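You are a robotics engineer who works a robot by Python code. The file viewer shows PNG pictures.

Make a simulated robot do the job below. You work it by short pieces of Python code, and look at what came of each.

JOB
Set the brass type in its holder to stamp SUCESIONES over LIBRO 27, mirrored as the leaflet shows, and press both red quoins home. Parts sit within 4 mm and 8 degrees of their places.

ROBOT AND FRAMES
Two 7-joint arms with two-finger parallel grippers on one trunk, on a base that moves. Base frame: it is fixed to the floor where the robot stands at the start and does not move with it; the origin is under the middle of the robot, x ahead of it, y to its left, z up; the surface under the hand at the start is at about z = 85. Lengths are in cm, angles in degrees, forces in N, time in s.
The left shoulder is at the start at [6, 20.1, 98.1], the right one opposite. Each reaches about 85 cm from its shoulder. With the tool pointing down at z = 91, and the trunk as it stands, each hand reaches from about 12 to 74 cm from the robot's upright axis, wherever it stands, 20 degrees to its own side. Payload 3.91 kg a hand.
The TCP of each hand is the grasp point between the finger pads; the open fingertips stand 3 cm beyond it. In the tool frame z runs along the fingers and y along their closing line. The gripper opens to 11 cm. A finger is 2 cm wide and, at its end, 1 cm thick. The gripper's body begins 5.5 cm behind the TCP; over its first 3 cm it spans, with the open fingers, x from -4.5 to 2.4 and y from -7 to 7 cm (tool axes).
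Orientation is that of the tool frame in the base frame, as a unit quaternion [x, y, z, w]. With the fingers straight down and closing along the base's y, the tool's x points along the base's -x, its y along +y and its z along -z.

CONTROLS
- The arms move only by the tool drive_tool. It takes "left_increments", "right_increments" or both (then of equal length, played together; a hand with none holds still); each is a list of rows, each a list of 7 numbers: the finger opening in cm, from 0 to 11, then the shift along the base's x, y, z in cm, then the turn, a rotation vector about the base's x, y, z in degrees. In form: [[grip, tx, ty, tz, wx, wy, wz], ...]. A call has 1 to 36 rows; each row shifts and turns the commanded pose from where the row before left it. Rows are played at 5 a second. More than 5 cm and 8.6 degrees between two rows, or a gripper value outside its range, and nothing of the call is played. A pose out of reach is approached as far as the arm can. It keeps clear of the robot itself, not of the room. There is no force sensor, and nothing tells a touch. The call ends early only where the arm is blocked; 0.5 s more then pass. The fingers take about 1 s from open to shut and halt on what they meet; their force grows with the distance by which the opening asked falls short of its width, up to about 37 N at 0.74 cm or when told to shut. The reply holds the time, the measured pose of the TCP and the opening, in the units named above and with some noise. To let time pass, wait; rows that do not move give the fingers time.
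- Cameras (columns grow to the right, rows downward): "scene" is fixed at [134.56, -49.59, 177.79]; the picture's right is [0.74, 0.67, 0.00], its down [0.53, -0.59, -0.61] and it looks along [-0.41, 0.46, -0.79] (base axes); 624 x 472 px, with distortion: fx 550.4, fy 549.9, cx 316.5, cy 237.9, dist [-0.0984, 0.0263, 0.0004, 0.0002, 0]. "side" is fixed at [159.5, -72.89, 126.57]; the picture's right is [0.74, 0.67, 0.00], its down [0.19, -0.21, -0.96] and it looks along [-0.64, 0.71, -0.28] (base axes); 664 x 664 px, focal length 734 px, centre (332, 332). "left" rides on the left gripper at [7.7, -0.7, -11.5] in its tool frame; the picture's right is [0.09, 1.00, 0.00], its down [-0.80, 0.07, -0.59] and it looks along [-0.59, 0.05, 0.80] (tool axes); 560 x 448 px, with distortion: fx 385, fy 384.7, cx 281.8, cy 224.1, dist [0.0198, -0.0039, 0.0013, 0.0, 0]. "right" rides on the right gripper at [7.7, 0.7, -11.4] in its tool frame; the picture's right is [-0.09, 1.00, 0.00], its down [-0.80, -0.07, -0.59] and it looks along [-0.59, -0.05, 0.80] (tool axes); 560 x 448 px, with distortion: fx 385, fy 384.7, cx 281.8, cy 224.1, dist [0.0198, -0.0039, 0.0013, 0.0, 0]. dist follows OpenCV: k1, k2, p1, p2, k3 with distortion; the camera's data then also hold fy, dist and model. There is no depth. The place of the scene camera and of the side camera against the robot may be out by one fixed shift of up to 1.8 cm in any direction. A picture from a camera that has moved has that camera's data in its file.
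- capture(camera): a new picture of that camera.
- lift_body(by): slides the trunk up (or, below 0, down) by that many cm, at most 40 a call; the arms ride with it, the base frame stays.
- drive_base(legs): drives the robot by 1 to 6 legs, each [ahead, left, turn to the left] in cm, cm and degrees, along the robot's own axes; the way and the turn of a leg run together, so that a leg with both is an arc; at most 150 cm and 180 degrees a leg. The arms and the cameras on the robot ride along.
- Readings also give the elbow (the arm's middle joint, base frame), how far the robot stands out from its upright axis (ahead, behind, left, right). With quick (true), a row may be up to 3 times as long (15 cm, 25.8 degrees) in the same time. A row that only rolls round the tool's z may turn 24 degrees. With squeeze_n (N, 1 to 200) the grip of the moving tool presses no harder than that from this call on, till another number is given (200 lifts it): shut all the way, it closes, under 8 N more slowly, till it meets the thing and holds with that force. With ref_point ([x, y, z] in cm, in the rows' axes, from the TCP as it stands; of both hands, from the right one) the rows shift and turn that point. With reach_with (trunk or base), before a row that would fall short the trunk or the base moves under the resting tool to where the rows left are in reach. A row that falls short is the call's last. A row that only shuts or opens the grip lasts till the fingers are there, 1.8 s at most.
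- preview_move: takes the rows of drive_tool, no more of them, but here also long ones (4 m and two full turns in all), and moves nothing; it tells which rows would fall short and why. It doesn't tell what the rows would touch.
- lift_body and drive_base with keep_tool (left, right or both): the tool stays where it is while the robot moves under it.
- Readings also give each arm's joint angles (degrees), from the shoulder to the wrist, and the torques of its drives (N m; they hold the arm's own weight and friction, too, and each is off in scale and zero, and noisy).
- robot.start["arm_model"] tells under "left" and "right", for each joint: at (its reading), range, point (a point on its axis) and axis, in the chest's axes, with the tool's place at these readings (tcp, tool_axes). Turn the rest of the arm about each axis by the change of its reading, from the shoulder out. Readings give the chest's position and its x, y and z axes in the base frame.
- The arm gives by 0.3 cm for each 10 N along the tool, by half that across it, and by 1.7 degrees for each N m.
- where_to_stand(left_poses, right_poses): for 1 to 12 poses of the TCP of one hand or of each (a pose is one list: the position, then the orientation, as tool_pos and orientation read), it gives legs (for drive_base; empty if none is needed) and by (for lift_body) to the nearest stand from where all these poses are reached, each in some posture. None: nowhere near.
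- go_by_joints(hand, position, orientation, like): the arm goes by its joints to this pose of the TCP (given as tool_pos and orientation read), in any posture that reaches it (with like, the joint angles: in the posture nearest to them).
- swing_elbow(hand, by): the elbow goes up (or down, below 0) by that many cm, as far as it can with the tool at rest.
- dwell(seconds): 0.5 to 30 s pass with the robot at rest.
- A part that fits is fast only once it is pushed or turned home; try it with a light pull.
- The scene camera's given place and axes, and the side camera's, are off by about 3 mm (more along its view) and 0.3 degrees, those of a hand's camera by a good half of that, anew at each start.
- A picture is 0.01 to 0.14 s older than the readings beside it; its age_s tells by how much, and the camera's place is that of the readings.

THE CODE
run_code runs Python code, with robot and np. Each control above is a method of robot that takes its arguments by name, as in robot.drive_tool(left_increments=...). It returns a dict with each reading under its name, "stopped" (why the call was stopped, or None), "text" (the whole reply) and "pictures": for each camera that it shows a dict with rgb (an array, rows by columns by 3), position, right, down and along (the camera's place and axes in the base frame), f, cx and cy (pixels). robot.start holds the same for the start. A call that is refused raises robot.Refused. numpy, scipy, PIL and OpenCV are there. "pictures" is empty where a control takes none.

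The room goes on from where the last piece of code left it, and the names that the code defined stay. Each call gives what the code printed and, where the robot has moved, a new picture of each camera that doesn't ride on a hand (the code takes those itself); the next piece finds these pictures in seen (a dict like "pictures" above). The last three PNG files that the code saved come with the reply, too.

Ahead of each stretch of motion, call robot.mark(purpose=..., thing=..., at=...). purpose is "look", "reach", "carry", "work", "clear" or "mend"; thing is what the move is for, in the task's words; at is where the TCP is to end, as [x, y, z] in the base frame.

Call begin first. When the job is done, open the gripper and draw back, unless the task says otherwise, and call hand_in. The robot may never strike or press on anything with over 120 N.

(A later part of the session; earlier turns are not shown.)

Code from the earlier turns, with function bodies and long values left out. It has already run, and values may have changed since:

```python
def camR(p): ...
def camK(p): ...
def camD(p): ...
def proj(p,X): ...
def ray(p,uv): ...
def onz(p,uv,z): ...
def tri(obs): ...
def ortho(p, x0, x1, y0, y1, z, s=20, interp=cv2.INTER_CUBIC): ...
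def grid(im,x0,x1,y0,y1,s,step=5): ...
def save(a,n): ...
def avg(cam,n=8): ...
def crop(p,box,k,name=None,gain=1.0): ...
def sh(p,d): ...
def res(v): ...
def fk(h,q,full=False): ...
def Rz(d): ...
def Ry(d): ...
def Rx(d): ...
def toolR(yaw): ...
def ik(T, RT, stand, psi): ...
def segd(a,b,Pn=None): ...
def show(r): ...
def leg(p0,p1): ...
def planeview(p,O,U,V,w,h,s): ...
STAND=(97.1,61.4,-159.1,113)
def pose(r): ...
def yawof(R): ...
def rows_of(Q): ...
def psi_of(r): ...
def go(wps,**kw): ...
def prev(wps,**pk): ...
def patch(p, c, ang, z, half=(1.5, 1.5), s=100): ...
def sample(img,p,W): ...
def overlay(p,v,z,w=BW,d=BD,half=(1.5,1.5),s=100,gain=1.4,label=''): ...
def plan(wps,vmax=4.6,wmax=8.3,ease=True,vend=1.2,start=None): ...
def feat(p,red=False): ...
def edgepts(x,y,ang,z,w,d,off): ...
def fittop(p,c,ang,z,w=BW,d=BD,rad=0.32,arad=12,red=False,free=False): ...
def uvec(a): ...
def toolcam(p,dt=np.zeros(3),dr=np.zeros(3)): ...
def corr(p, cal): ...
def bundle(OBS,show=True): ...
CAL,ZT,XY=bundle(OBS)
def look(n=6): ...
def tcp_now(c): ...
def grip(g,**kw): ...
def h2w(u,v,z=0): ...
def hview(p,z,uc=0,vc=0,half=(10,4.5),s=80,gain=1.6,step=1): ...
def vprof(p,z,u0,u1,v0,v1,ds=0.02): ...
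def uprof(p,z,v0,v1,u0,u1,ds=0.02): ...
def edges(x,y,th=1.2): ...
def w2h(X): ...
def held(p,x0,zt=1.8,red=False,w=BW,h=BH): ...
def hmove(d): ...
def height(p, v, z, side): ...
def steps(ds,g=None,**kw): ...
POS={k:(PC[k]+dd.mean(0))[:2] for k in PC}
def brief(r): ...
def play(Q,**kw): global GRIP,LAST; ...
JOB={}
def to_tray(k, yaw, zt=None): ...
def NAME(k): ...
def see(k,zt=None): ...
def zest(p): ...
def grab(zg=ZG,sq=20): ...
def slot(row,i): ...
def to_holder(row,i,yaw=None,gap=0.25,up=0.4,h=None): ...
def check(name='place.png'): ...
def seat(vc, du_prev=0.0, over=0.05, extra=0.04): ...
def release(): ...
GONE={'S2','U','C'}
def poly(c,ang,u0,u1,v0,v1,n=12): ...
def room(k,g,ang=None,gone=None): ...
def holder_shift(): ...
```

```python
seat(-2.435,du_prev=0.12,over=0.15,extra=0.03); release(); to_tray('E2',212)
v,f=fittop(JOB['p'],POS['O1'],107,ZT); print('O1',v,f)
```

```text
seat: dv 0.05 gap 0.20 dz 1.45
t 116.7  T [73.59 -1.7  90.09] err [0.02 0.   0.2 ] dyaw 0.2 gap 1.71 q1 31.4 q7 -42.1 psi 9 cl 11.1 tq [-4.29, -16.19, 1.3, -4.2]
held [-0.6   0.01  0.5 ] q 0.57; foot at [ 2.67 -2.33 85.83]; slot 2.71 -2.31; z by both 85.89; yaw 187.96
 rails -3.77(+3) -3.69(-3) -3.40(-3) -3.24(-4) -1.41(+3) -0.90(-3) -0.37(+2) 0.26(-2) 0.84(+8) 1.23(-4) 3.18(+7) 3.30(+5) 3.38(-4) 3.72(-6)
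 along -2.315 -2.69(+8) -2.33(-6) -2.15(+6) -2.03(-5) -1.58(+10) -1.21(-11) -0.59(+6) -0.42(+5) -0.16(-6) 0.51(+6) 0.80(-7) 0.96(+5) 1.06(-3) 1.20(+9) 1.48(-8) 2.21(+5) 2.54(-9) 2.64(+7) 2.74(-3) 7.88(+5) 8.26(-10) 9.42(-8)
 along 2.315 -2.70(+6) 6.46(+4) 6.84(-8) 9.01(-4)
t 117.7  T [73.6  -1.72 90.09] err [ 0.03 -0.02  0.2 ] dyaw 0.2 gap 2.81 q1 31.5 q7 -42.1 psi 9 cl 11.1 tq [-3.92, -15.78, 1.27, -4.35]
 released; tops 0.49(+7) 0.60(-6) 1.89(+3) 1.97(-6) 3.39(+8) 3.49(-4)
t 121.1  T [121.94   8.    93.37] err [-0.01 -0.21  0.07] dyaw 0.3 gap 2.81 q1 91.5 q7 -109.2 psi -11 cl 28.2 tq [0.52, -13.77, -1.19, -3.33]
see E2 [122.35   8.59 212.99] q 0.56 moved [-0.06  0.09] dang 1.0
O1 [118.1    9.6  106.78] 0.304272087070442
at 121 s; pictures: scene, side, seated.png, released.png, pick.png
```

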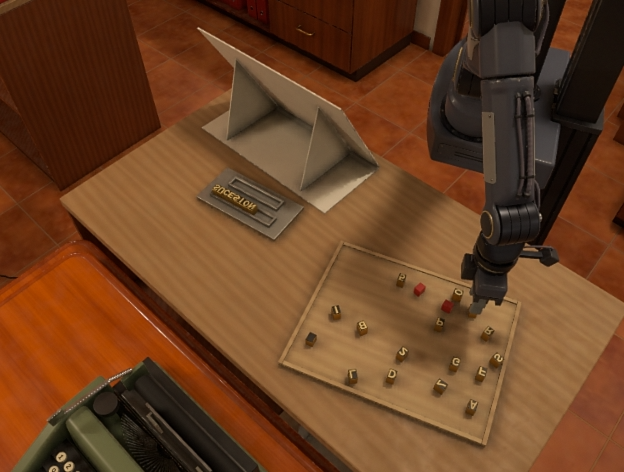

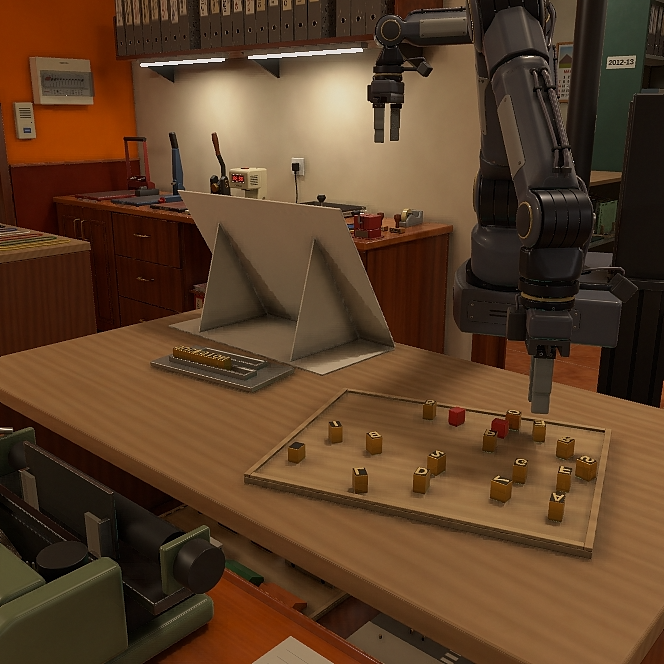

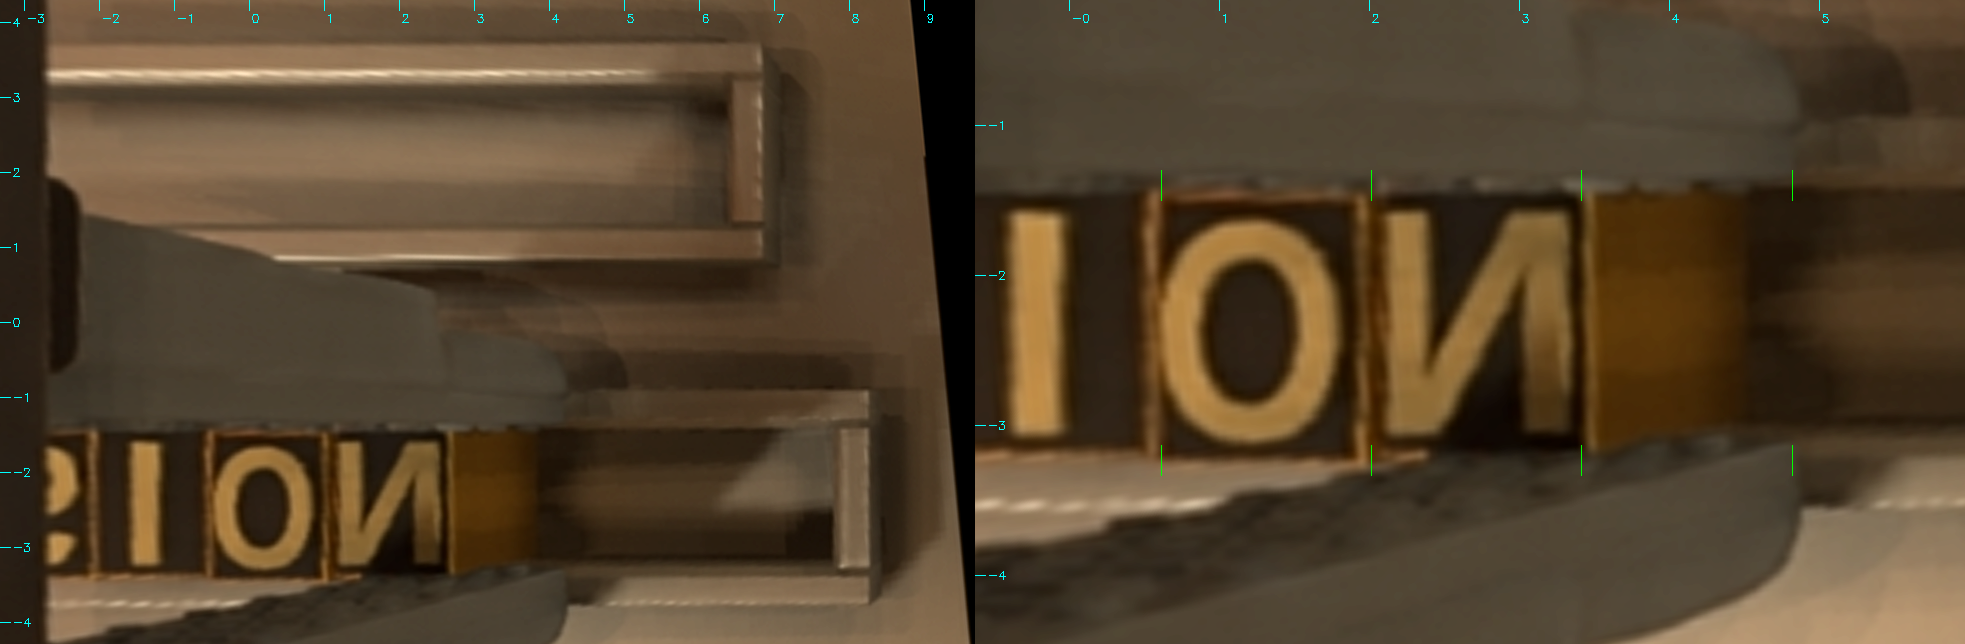

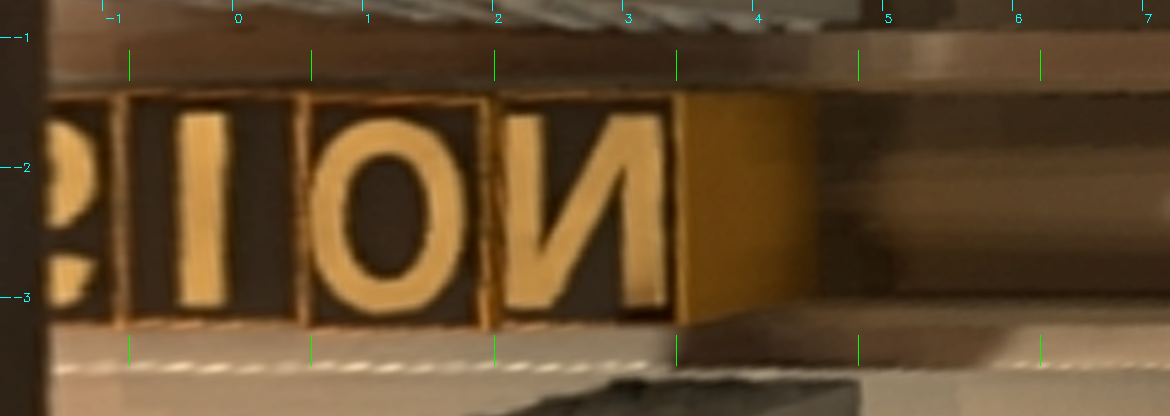

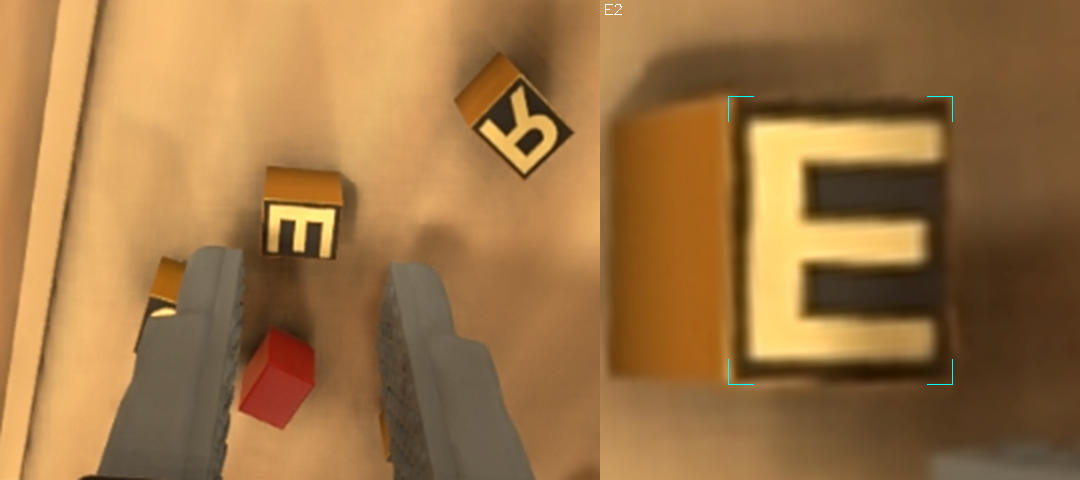

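```python
grab(); GONE.add('E2'); to_holder(0,8,gap=0.35)
```

```text
t 122.2  T [121.8    8.18  89.93] err [ 0.09 -0.19  0.08] dyaw 0.1 gap 2.81 q1 92.6 q7 -110.3 psi -11 cl 28.1 tq [1.54, -13.61, -0.65, -3.08]
t 123.2  T [121.76   8.21  89.9 ] err [ 0.05 -0.16  0.05] dyaw 0.1 gap 1.72 q1 92.4 q7 -110.1 psi -11 cl 28.1 tq [0.4, -13.92, -1.27, -3.53]
grabbed: top at tool z 1.98 gap 1.72
in hand [0.47 0.02 0.97] 0.66
t 128.2  T [75.21 -1.58 91.51] err [-0.04 -0.06  0.13] dyaw -0.0 gap 1.72 q1 10.7 q7 112.0 psi -16 cl 10.6 tq [-3.77, -14.56, -1.08, -4.26]
held [0.47 0.01 0.8 ] q 0.80; foot at [ 4.44 -2.25 87.25]; slot 4.12 -2.31; z by both 87.29; yaw 7.73
 rails -3.65(+6) -3.53(-5) -3.12(-3) -2.96(+6) -1.37(-4) -1.26(+3) -1.10(+2) -0.70(+2) 0.58(-6) 0.96(+14) 1.10(-3) 1.30(-9) 1.40(+7) 2.85(-3) 3.26(+5) 3.79(-4)
 along -2.315 -11.00(-21) -1.06(+11) -0.77(-7) -0.66(+9) -0.58(-8) -0.01(+18) 0.34(-19) 0.88(+8) 0.96(-7) 1.11(+8) 1.38(-9) 2.03(+7) 2.33(-9) 2.60(-3) 2.71(+11) 3.01(-8) 3.69(+9) 4.00(-10) 4.10(+3) 5.06(-7) 5.17(+12) 5.60(-7) 6.70(+20) 7.03(-5) 7.24(-7) 7.73(+4) 7.92(+11) 8.26(-5) 10.17(-6)
 along 2.315 5.88(-6) 6.30(+3) 6.51(+13) 6.82(-7) 6.92(+4)
at 128 s; pictures: scene, side, place.png
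```

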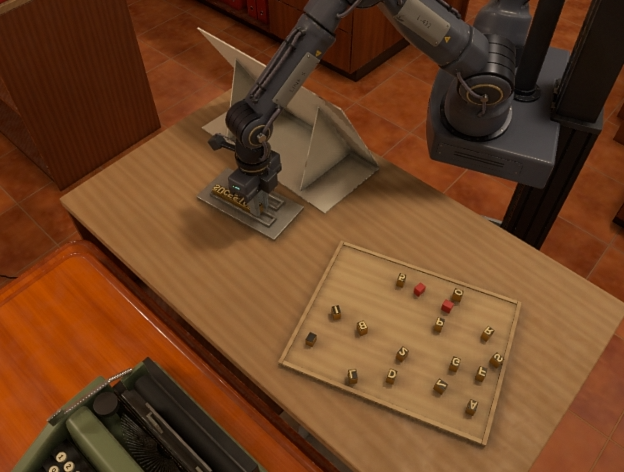

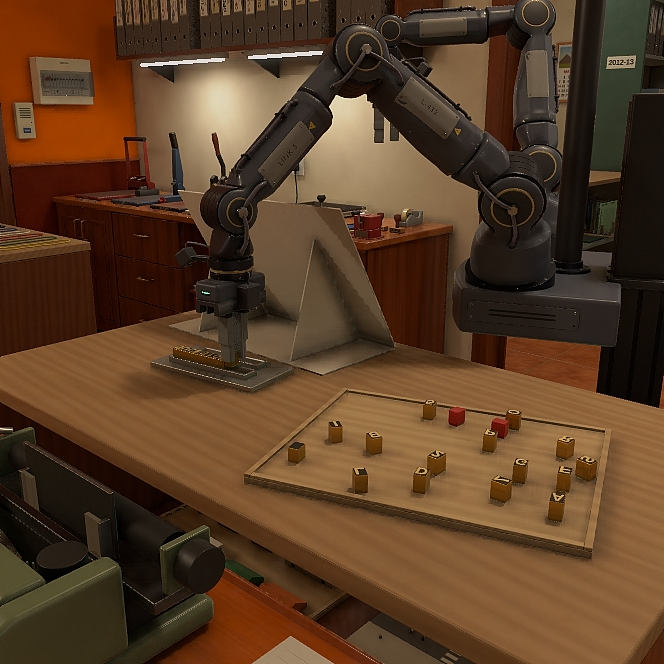

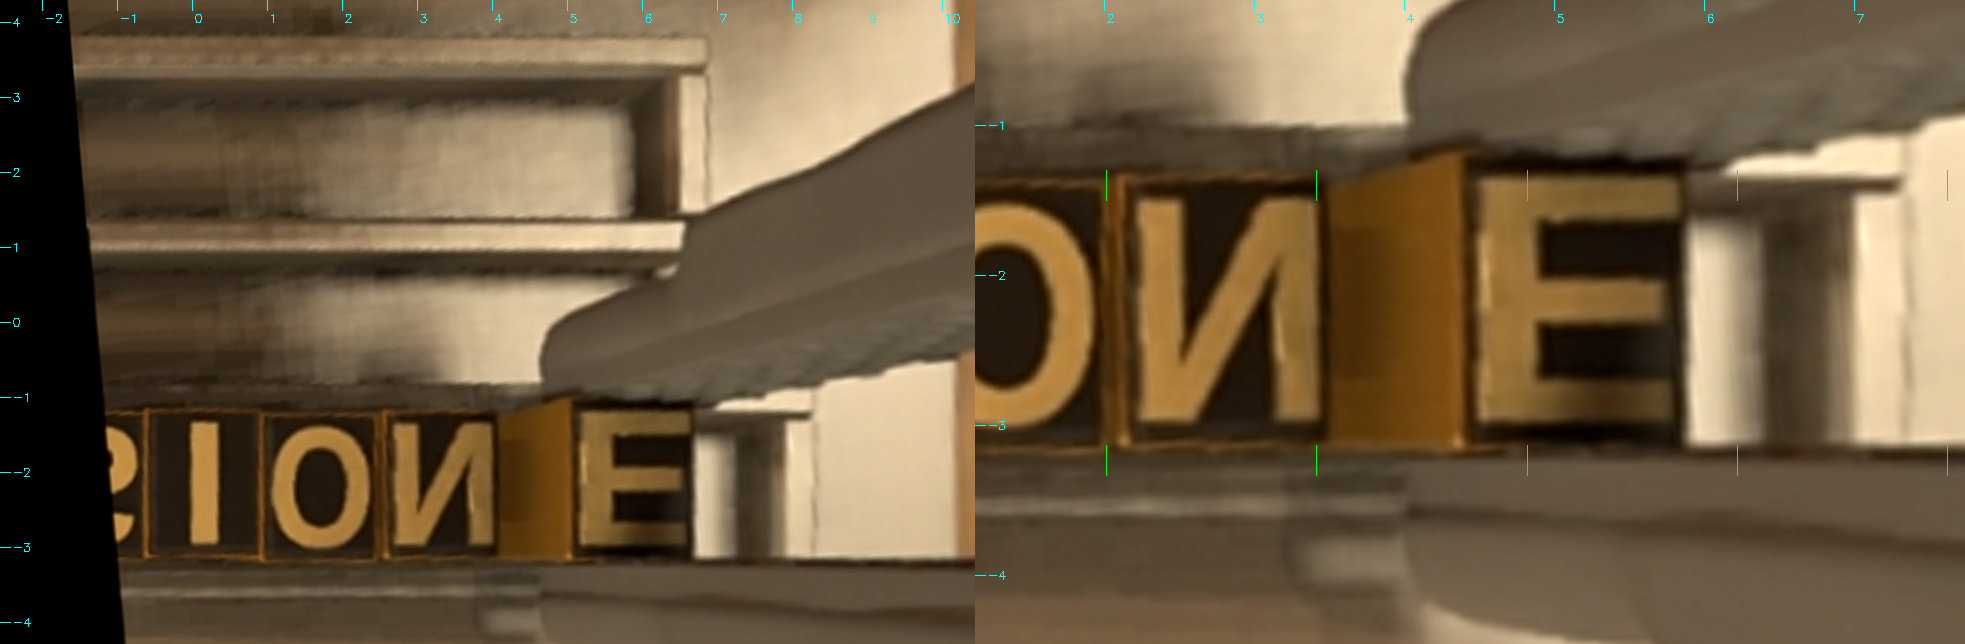

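```python
seat(-2.23,du_prev=0.10,over=0.30,extra=0.08); release()
POS['S3']=POS['S3']+[-0.2,0.15]
to_tray('S3',270)
a=patch(JOB['p'],JOB['v'][:2],JOB['v'][2],ZT,(.9,1.1),220); b=np.hstack([a,a[::-1,::-1]])
save(np.hstack([JOB['img'],np.clip(b[:480]*1.4,0,255).astype(np.uint8)]),'pick.png')
```

```text
seat: dv 0.02 gap 0.22 dz 1.40
t 129.7  T [74.88 -1.6  90.16] err [ 0.15 -0.03  0.18] dyaw 0.3 gap 1.72 q1 11.5 q7 112.3 psi -16 cl 9.8 tq [-5.74, -14.39, -0.47, -4.88]
held [0.46 0.01 1.22] q 0.73; foot at [ 4.06 -2.29 85.91]; slot 4.12 -2.31; z by both 85.95; yaw 8.05
 rails -3.74(+5) -3.62(-5) -3.23(-3) -3.08(+7) -2.79(-4) -1.77(+4) -1.47(-7) -1.33(+4) -1.25(-3) -0.45(+2) -0.30(+2) 0.47(-6) 0.87(+13) 1.01(-2) 1.21(-10) 1.31(+9) 2.69(-3) 3.17(+5) 3.71(-4)
 along -2.315 -10.67(-17) -1.61(+6) -1.13(+5) -0.82(-8) -0.70(+9) -0.63(-8) -0.05(+19) 0.31(-20) 0.85(+7) 0.92(-7) 1.07(+9) 1.35(-10) 2.01(+8) 2.31(-8) 2.40(+5) 2.47(-6) 2.58(+13) 2.89(-10) 3.58(+9) 3.89(-10) 4.03(-5) 4.13(+10) 4.51(-8) 5.52(+21) 6.87(-4) 7.11(-8) 7.65(+6) 7.86(+10) 8.19(-4) 10.03(-6) 10.59(-10)
 along 2.315 5.68(-6) 6.43(+16) 6.76(-5) 6.86(+5) 10.53(-3)
t 130.4  T [74.65 -1.5  90.05] err [-0.08  0.07  0.07] dyaw 0.3 gap 2.81 q1 11.5 q7 112.5 psi -15 cl 9.7 tq [-4.02, -15.09, -1.28, -3.8]
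 released; tops 1.89(+5) 1.97(-6) 3.31(+7) 3.39(-6) 4.72(+6)
t 134.1  T [130.94   3.33  93.35] err [-0.04 -0.06  0.05] dyaw 0.3 gap 2.81 q1 96.7 q7 -57.7 psi -20 cl 27.6 tq [1.3, -16.79, -1.61, -4.27]
see S3 [131.01   2.82  80.22] q 0.68 moved [ 0.03 -0.01] dang -9.8
at 134 s; pictures: scene, side, seated.png, released.png, pick.png
```

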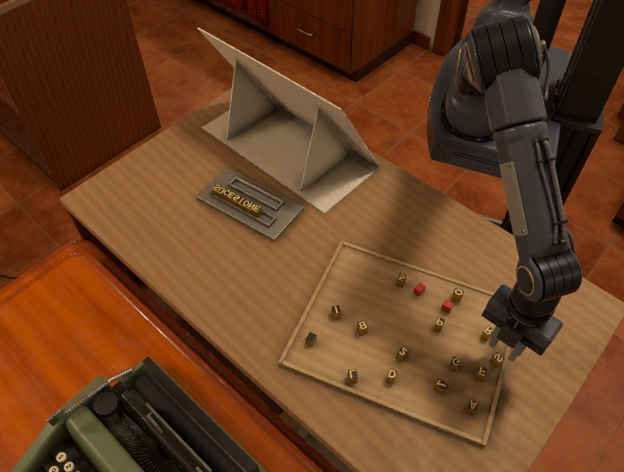

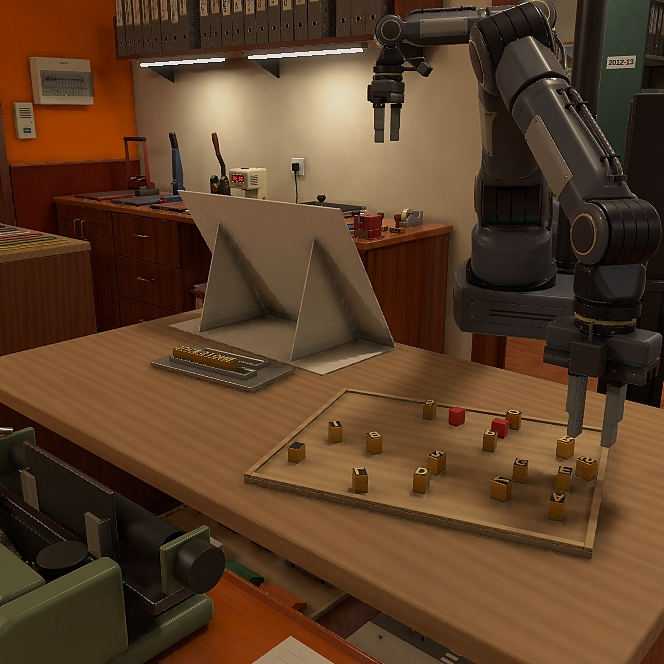

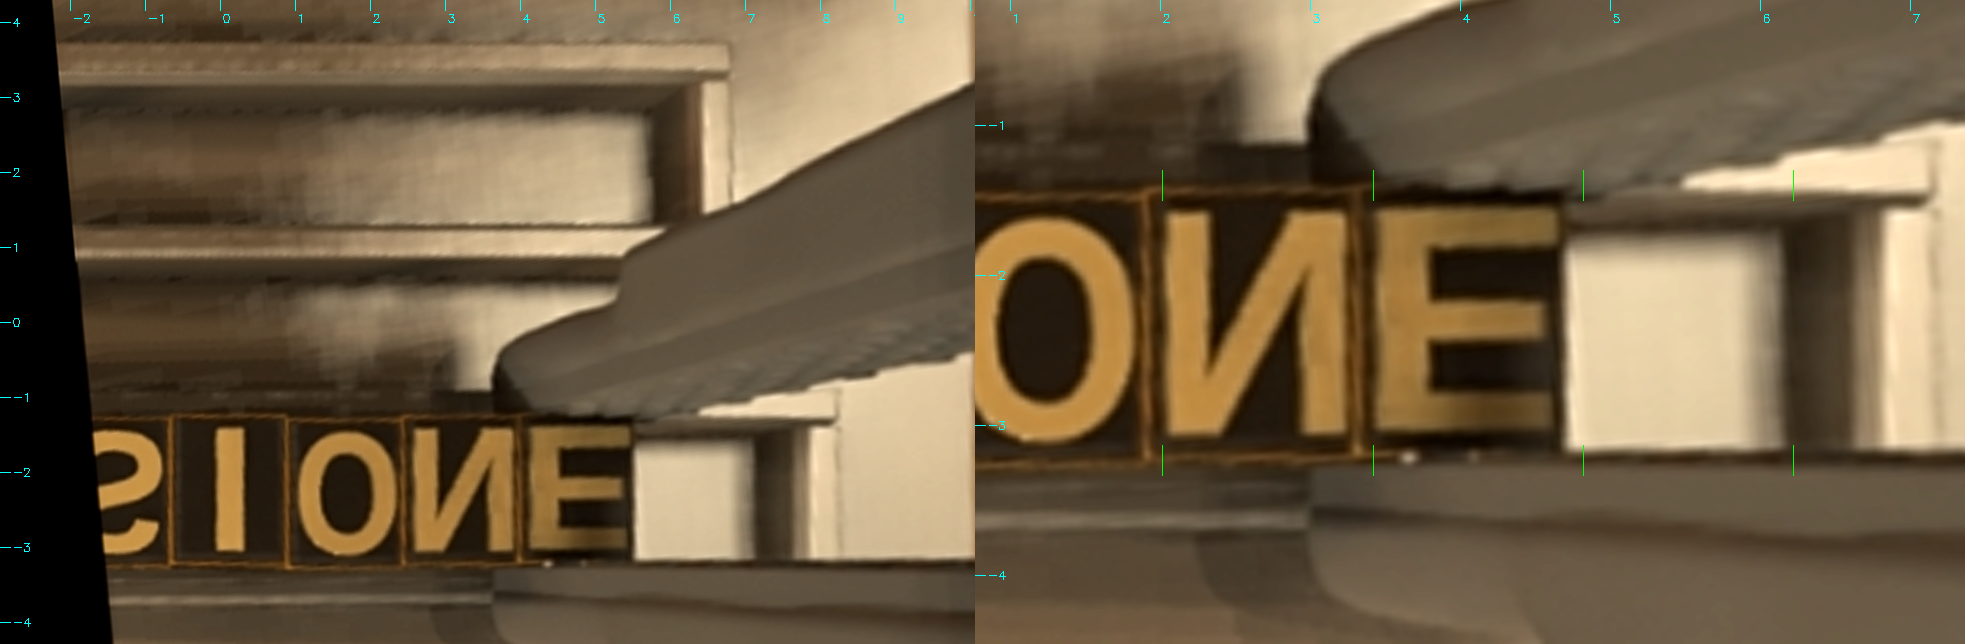

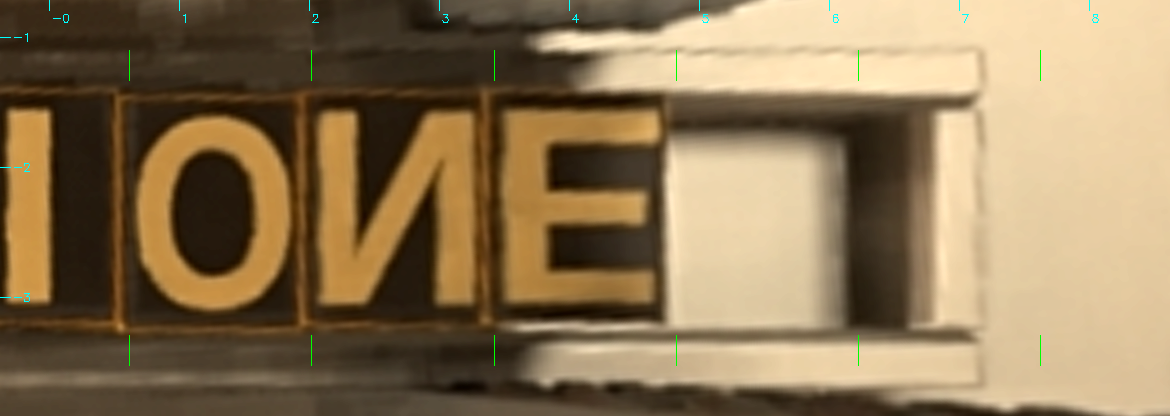

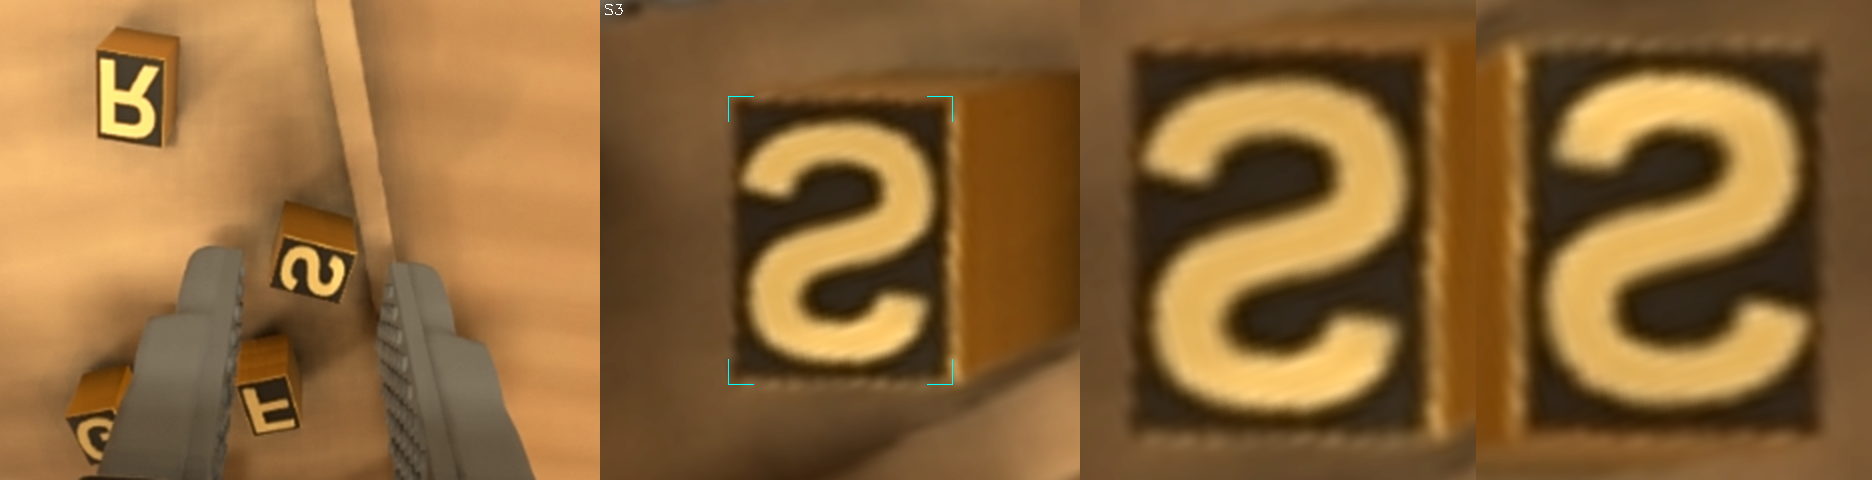

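```python
grab(); GONE.add('S3'); to_holder(0,9,gap=0.27)
```

```text
t 135.1  T [131.07   3.31  89.88] err [-0.04 -0.07 -0.  ] dyaw 0.4 gap 2.81 q1 98.8 q7 -67.5 psi -19 cl 27.5 tq [2.05, -16.57, -1.54, -4.39]
t 136.3  T [131.1    3.36  89.85] err [-0.01 -0.02 -0.03] dyaw 0.3 gap 1.73 q1 98.6 q7 -67.3 psi -19 cl 27.5 tq [1.58, -16.99, -2.01, -3.99]
grabbed: top at tool z 1.96 gap 1.73
in hand [-0.69 -0.    0.43] 0.76
t 140.0  T [76.77 -1.38 91.37] err [-0.01 -0.07  0.01] dyaw 0.2 gap 1.73 q1 35.2 q7 -43.4 psi 11 cl 11.7 tq [-3.02, -15.73, 1.62, -4.3]
held [-0.68  0.    0.81] q 0.75; foot at [ 5.84 -2.34 87.3 ]; slot 5.52 -2.31; z by both 87.25; yaw 187.98
 rails -3.63(-3) -3.33(-5) -3.22(+3) -1.22(+3) -0.83(-2)
 along -2.315 -0.78(+7) -0.45(-7) 0.17(+7) 0.47(-9) 0.76(+8) 1.06(-9) 1.77(+7) 2.06(-11) 2.23(+5) 2.34(+7) 2.68(-7) 3.46(+4) 4.78(-4) 4.95(+9) 5.06(-4) 8.26(-5) 11.16(-7) 11.28(-7)
 along 2.315 -0.88(+4) 6.45(+6) 6.73(+4) 6.83(-14) 7.21(+4) 11.00(+5) 11.13(-7) 11.27(-6)
at 140 s; pictures: scene, side, place.png
```

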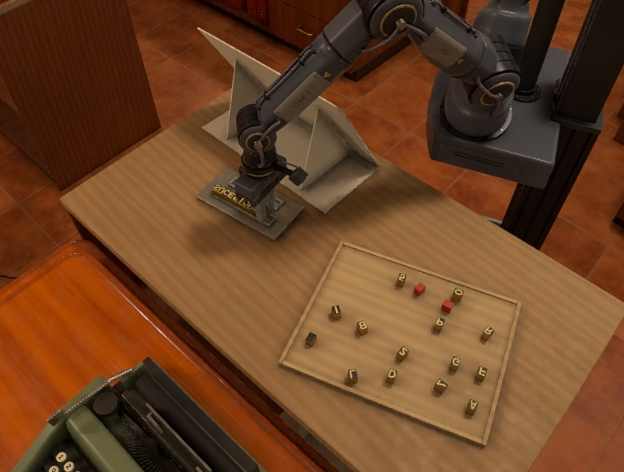

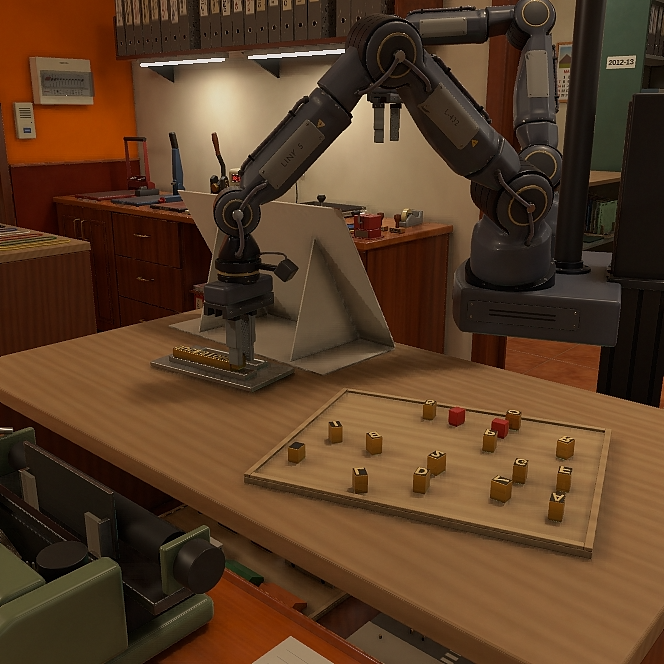

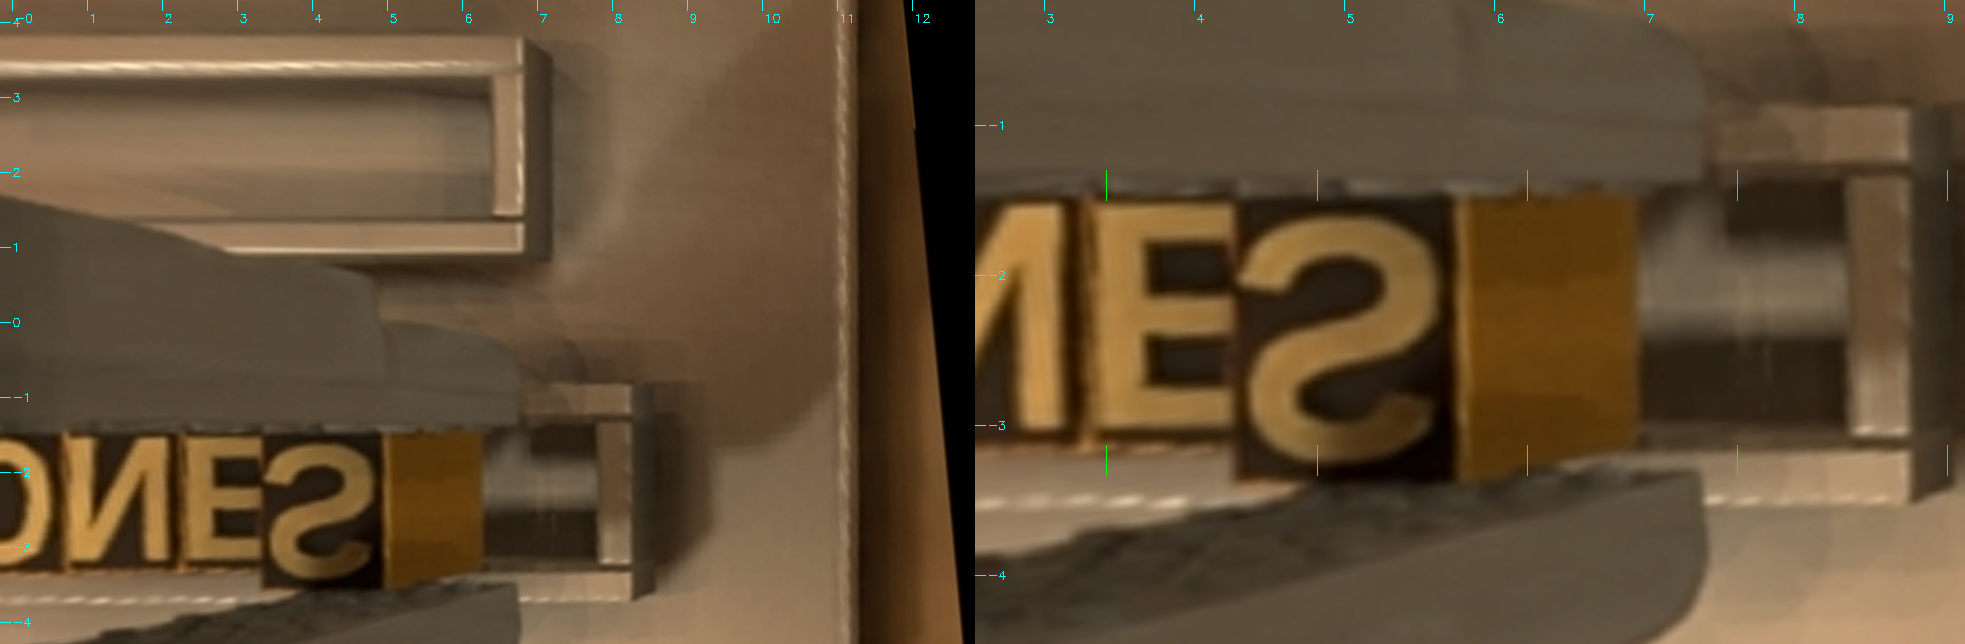

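```python
seat(-2.27,du_prev=-0.12,over=0.2,extra=0.03); release(); to_tray('L',231); holder_shift()
```

```text
seat: dv 0.07 gap 0.44 dz 1.31
t 141.4  T [76.29 -1.47 90.11] err [ 0.16 -0.14  0.07] dyaw 0.3 gap 1.73 q1 35.0 q7 -42.7 psi 11 cl 11.1 tq [-4.76, -14.92, 2.45, -5.08]
held [-0.67  0.    0.07] q 0.74; foot at [ 5.33 -2.23 85.94]; slot 5.52 -2.31; z by both 85.95; yaw 188.04
 rails -3.59(-3) -3.29(-5) -3.07(-2) -1.17(+2) -0.79(-3)
 along -2.315 0.07(+7) 0.38(-9) 0.57(+8) 0.66(+7) 0.95(-8) 1.66(+8) 1.96(-11) 2.12(+7) 2.23(+7) 2.56(-7) 3.42(-3) 3.65(+6) 3.74(-5) 3.85(+6) 5.05(-5) 5.21(+9) 5.31(-3) 7.73(+5) 8.18(-4) 11.05(-7) 11.16(-7)
 along 2.315 -0.10(+6) 6.38(+5) 6.66(+4) 6.76(-13) 7.14(+4) 10.90(+4) 11.04(-6) 11.15(-7)
t 142.4  T [76.02 -1.41 90.01] err [-0.11 -0.08 -0.03] dyaw 0.3 gap 2.85 q1 34.8 q7 -42.6 psi 11 cl 11.1 tq [-3.24, -15.88, 1.31, -3.88]
 released; tops 2.86(+4) 3.20(-2) 3.34(+6) 4.62(-5) 4.74(+6) 4.82(-6) 6.14(+11) 6.23(-4)
t 145.2  T [114.39 -16.3   93.37] err [0.3  0.02 0.07] dyaw 0.1 gap 2.85 q1 78.8 q7 -57.4 psi -5 cl 22.8 tq [-0.46, -19.72, -0.31, -5.92]
see L [113.65 -16.79  50.25] q 0.52 moved [-0.09 -0.05] dang -0.7
holder shift (u,v) [[ 0.99 -0.01 -0.  ]]
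at 145 s; pictures: scene, side, seated.png, released.png, pick.png
```

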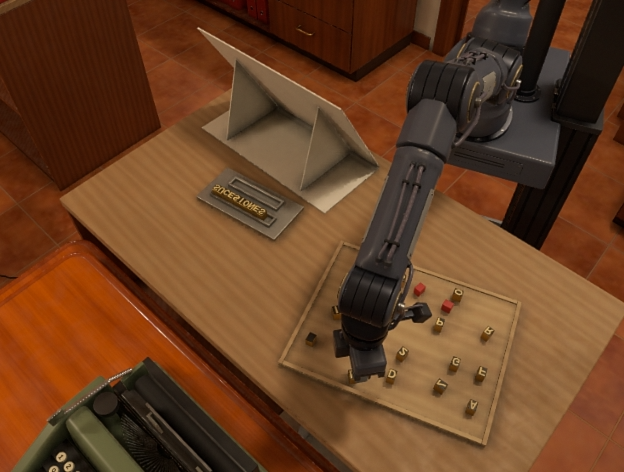

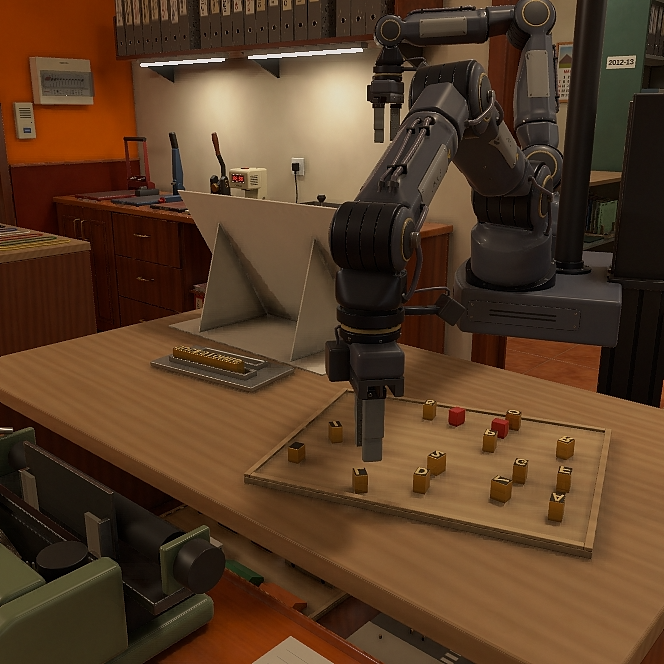

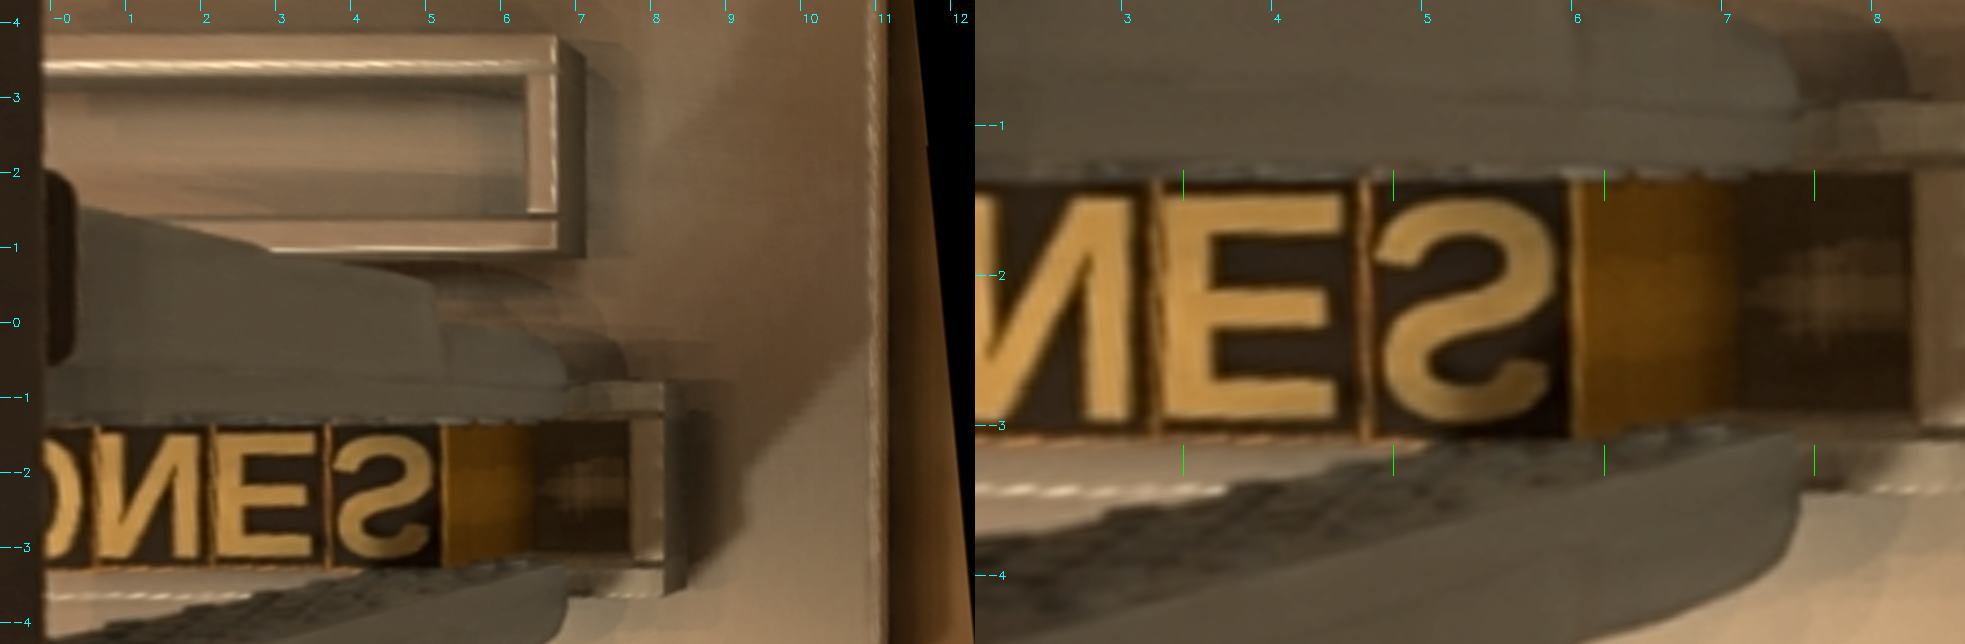

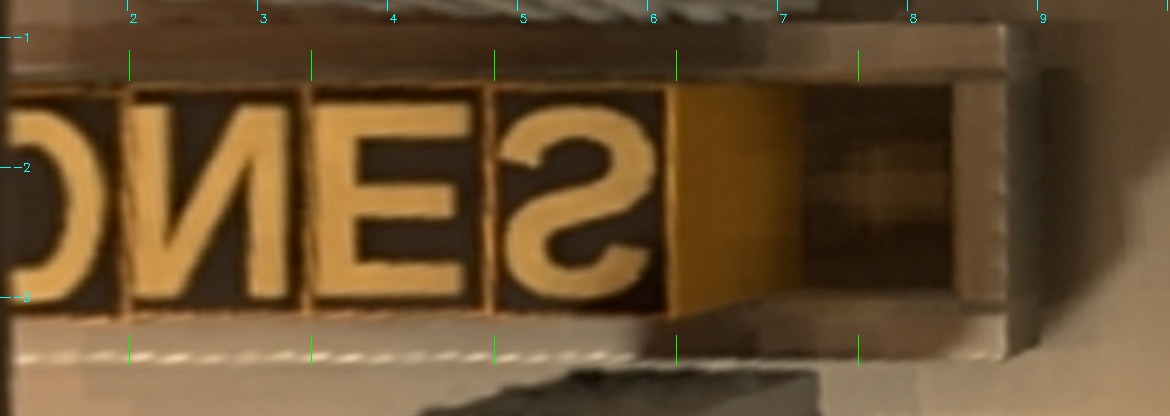

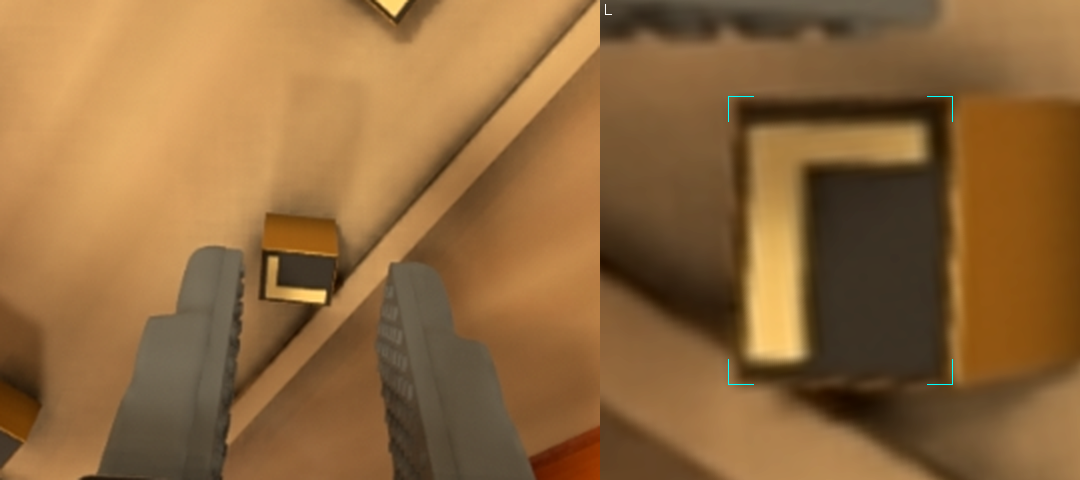

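```python
for ps in (-30,-15,0,10):
    o=[]
    for i in (0,2,7,8):
        u,v=slot(1,i); s=ik(h2w(u+.55,v,90.1),toolR(188),STAND,ps); o.append(round(min(segd(s[3],s[2]),segd(s[2],s[1])),1))
    print(ps,np.array(o))
grab(); GONE.add('L'); to_holder(1,0,gap=0.25)
```

```text
-30 [6.3 6.4 6.3 6.3]
-15 [7.4 7.4 7.2 7.2]
0 [8.2 8.2 7.9 7.8]
10 [8.7 8.6 8.3 8.1]
t 146.1  T [113.66 -16.37  89.84] err [-0.05 -0.   -0.01] dyaw 0.6 gap 2.85 q1 78.4 q7 -57.2 psi -5 cl 22.1 tq [-0.79, -19.76, -0.18, -5.23]
t 147.4  T [113.67 -16.37  89.89] err [-0.04 -0.    0.04] dyaw 0.6 gap 1.73 q1 78.5 q7 -57.2 psi -7 cl 21.8 tq [-1.17, -19.22, -0.33, -5.52]
grabbed: top at tool z 1.94 gap 1.73
in hand [-0.29  0.01  0.49] 0.57
t 150.9  T [64.56  1.67 91.46] err [-0.08 -0.05  0.12] dyaw 0.1 gap 1.73 q1 23.2 q7 -29.8 psi 14 cl 9.4 tq [-4.56, -17.17, 1.56, -4.4]
held [-0.28  0.01 -0.13] q 0.85; foot at [-5.52  2.13 87.23]; slot -5.68 2.31; z by both 87.27; yaw 187.76
 rails -4.02(-16) -3.89(+8) -3.63(-8) -3.23(+7) -2.96(-8) -2.72(+3) -2.55(+8) -2.27(-10) -2.09(+5) -2.01(-3) 0.57(-2) 0.69(+15) 1.08(-6) 1.22(-4) 1.94(+2) 2.04(+2) 2.88(-4) 3.07(+4) 3.18(+7) 3.56(-4)
 along -2.315 -8.83(-6) -7.52(-5) -7.20(+4) -5.96(-4) -5.82(+5) -5.73(-3) -5.64(+4) -4.27(+4) -4.12(+7) -3.79(-4) -2.84(-4) -2.73(+7) -2.64(-7) -1.30(-6) -1.18(+8) -1.10(-7) -0.55(+10) -0.20(-11) 0.36(+10) 0.44(-8) 0.57(+4)
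 along 2.315 -10.30(+5) -7.91(-9) -7.79(+8) -7.42(-5) -6.28(+9) 0.72(-8) 10.63(+22)
at 151 s; pictures: scene, side, place.png
```

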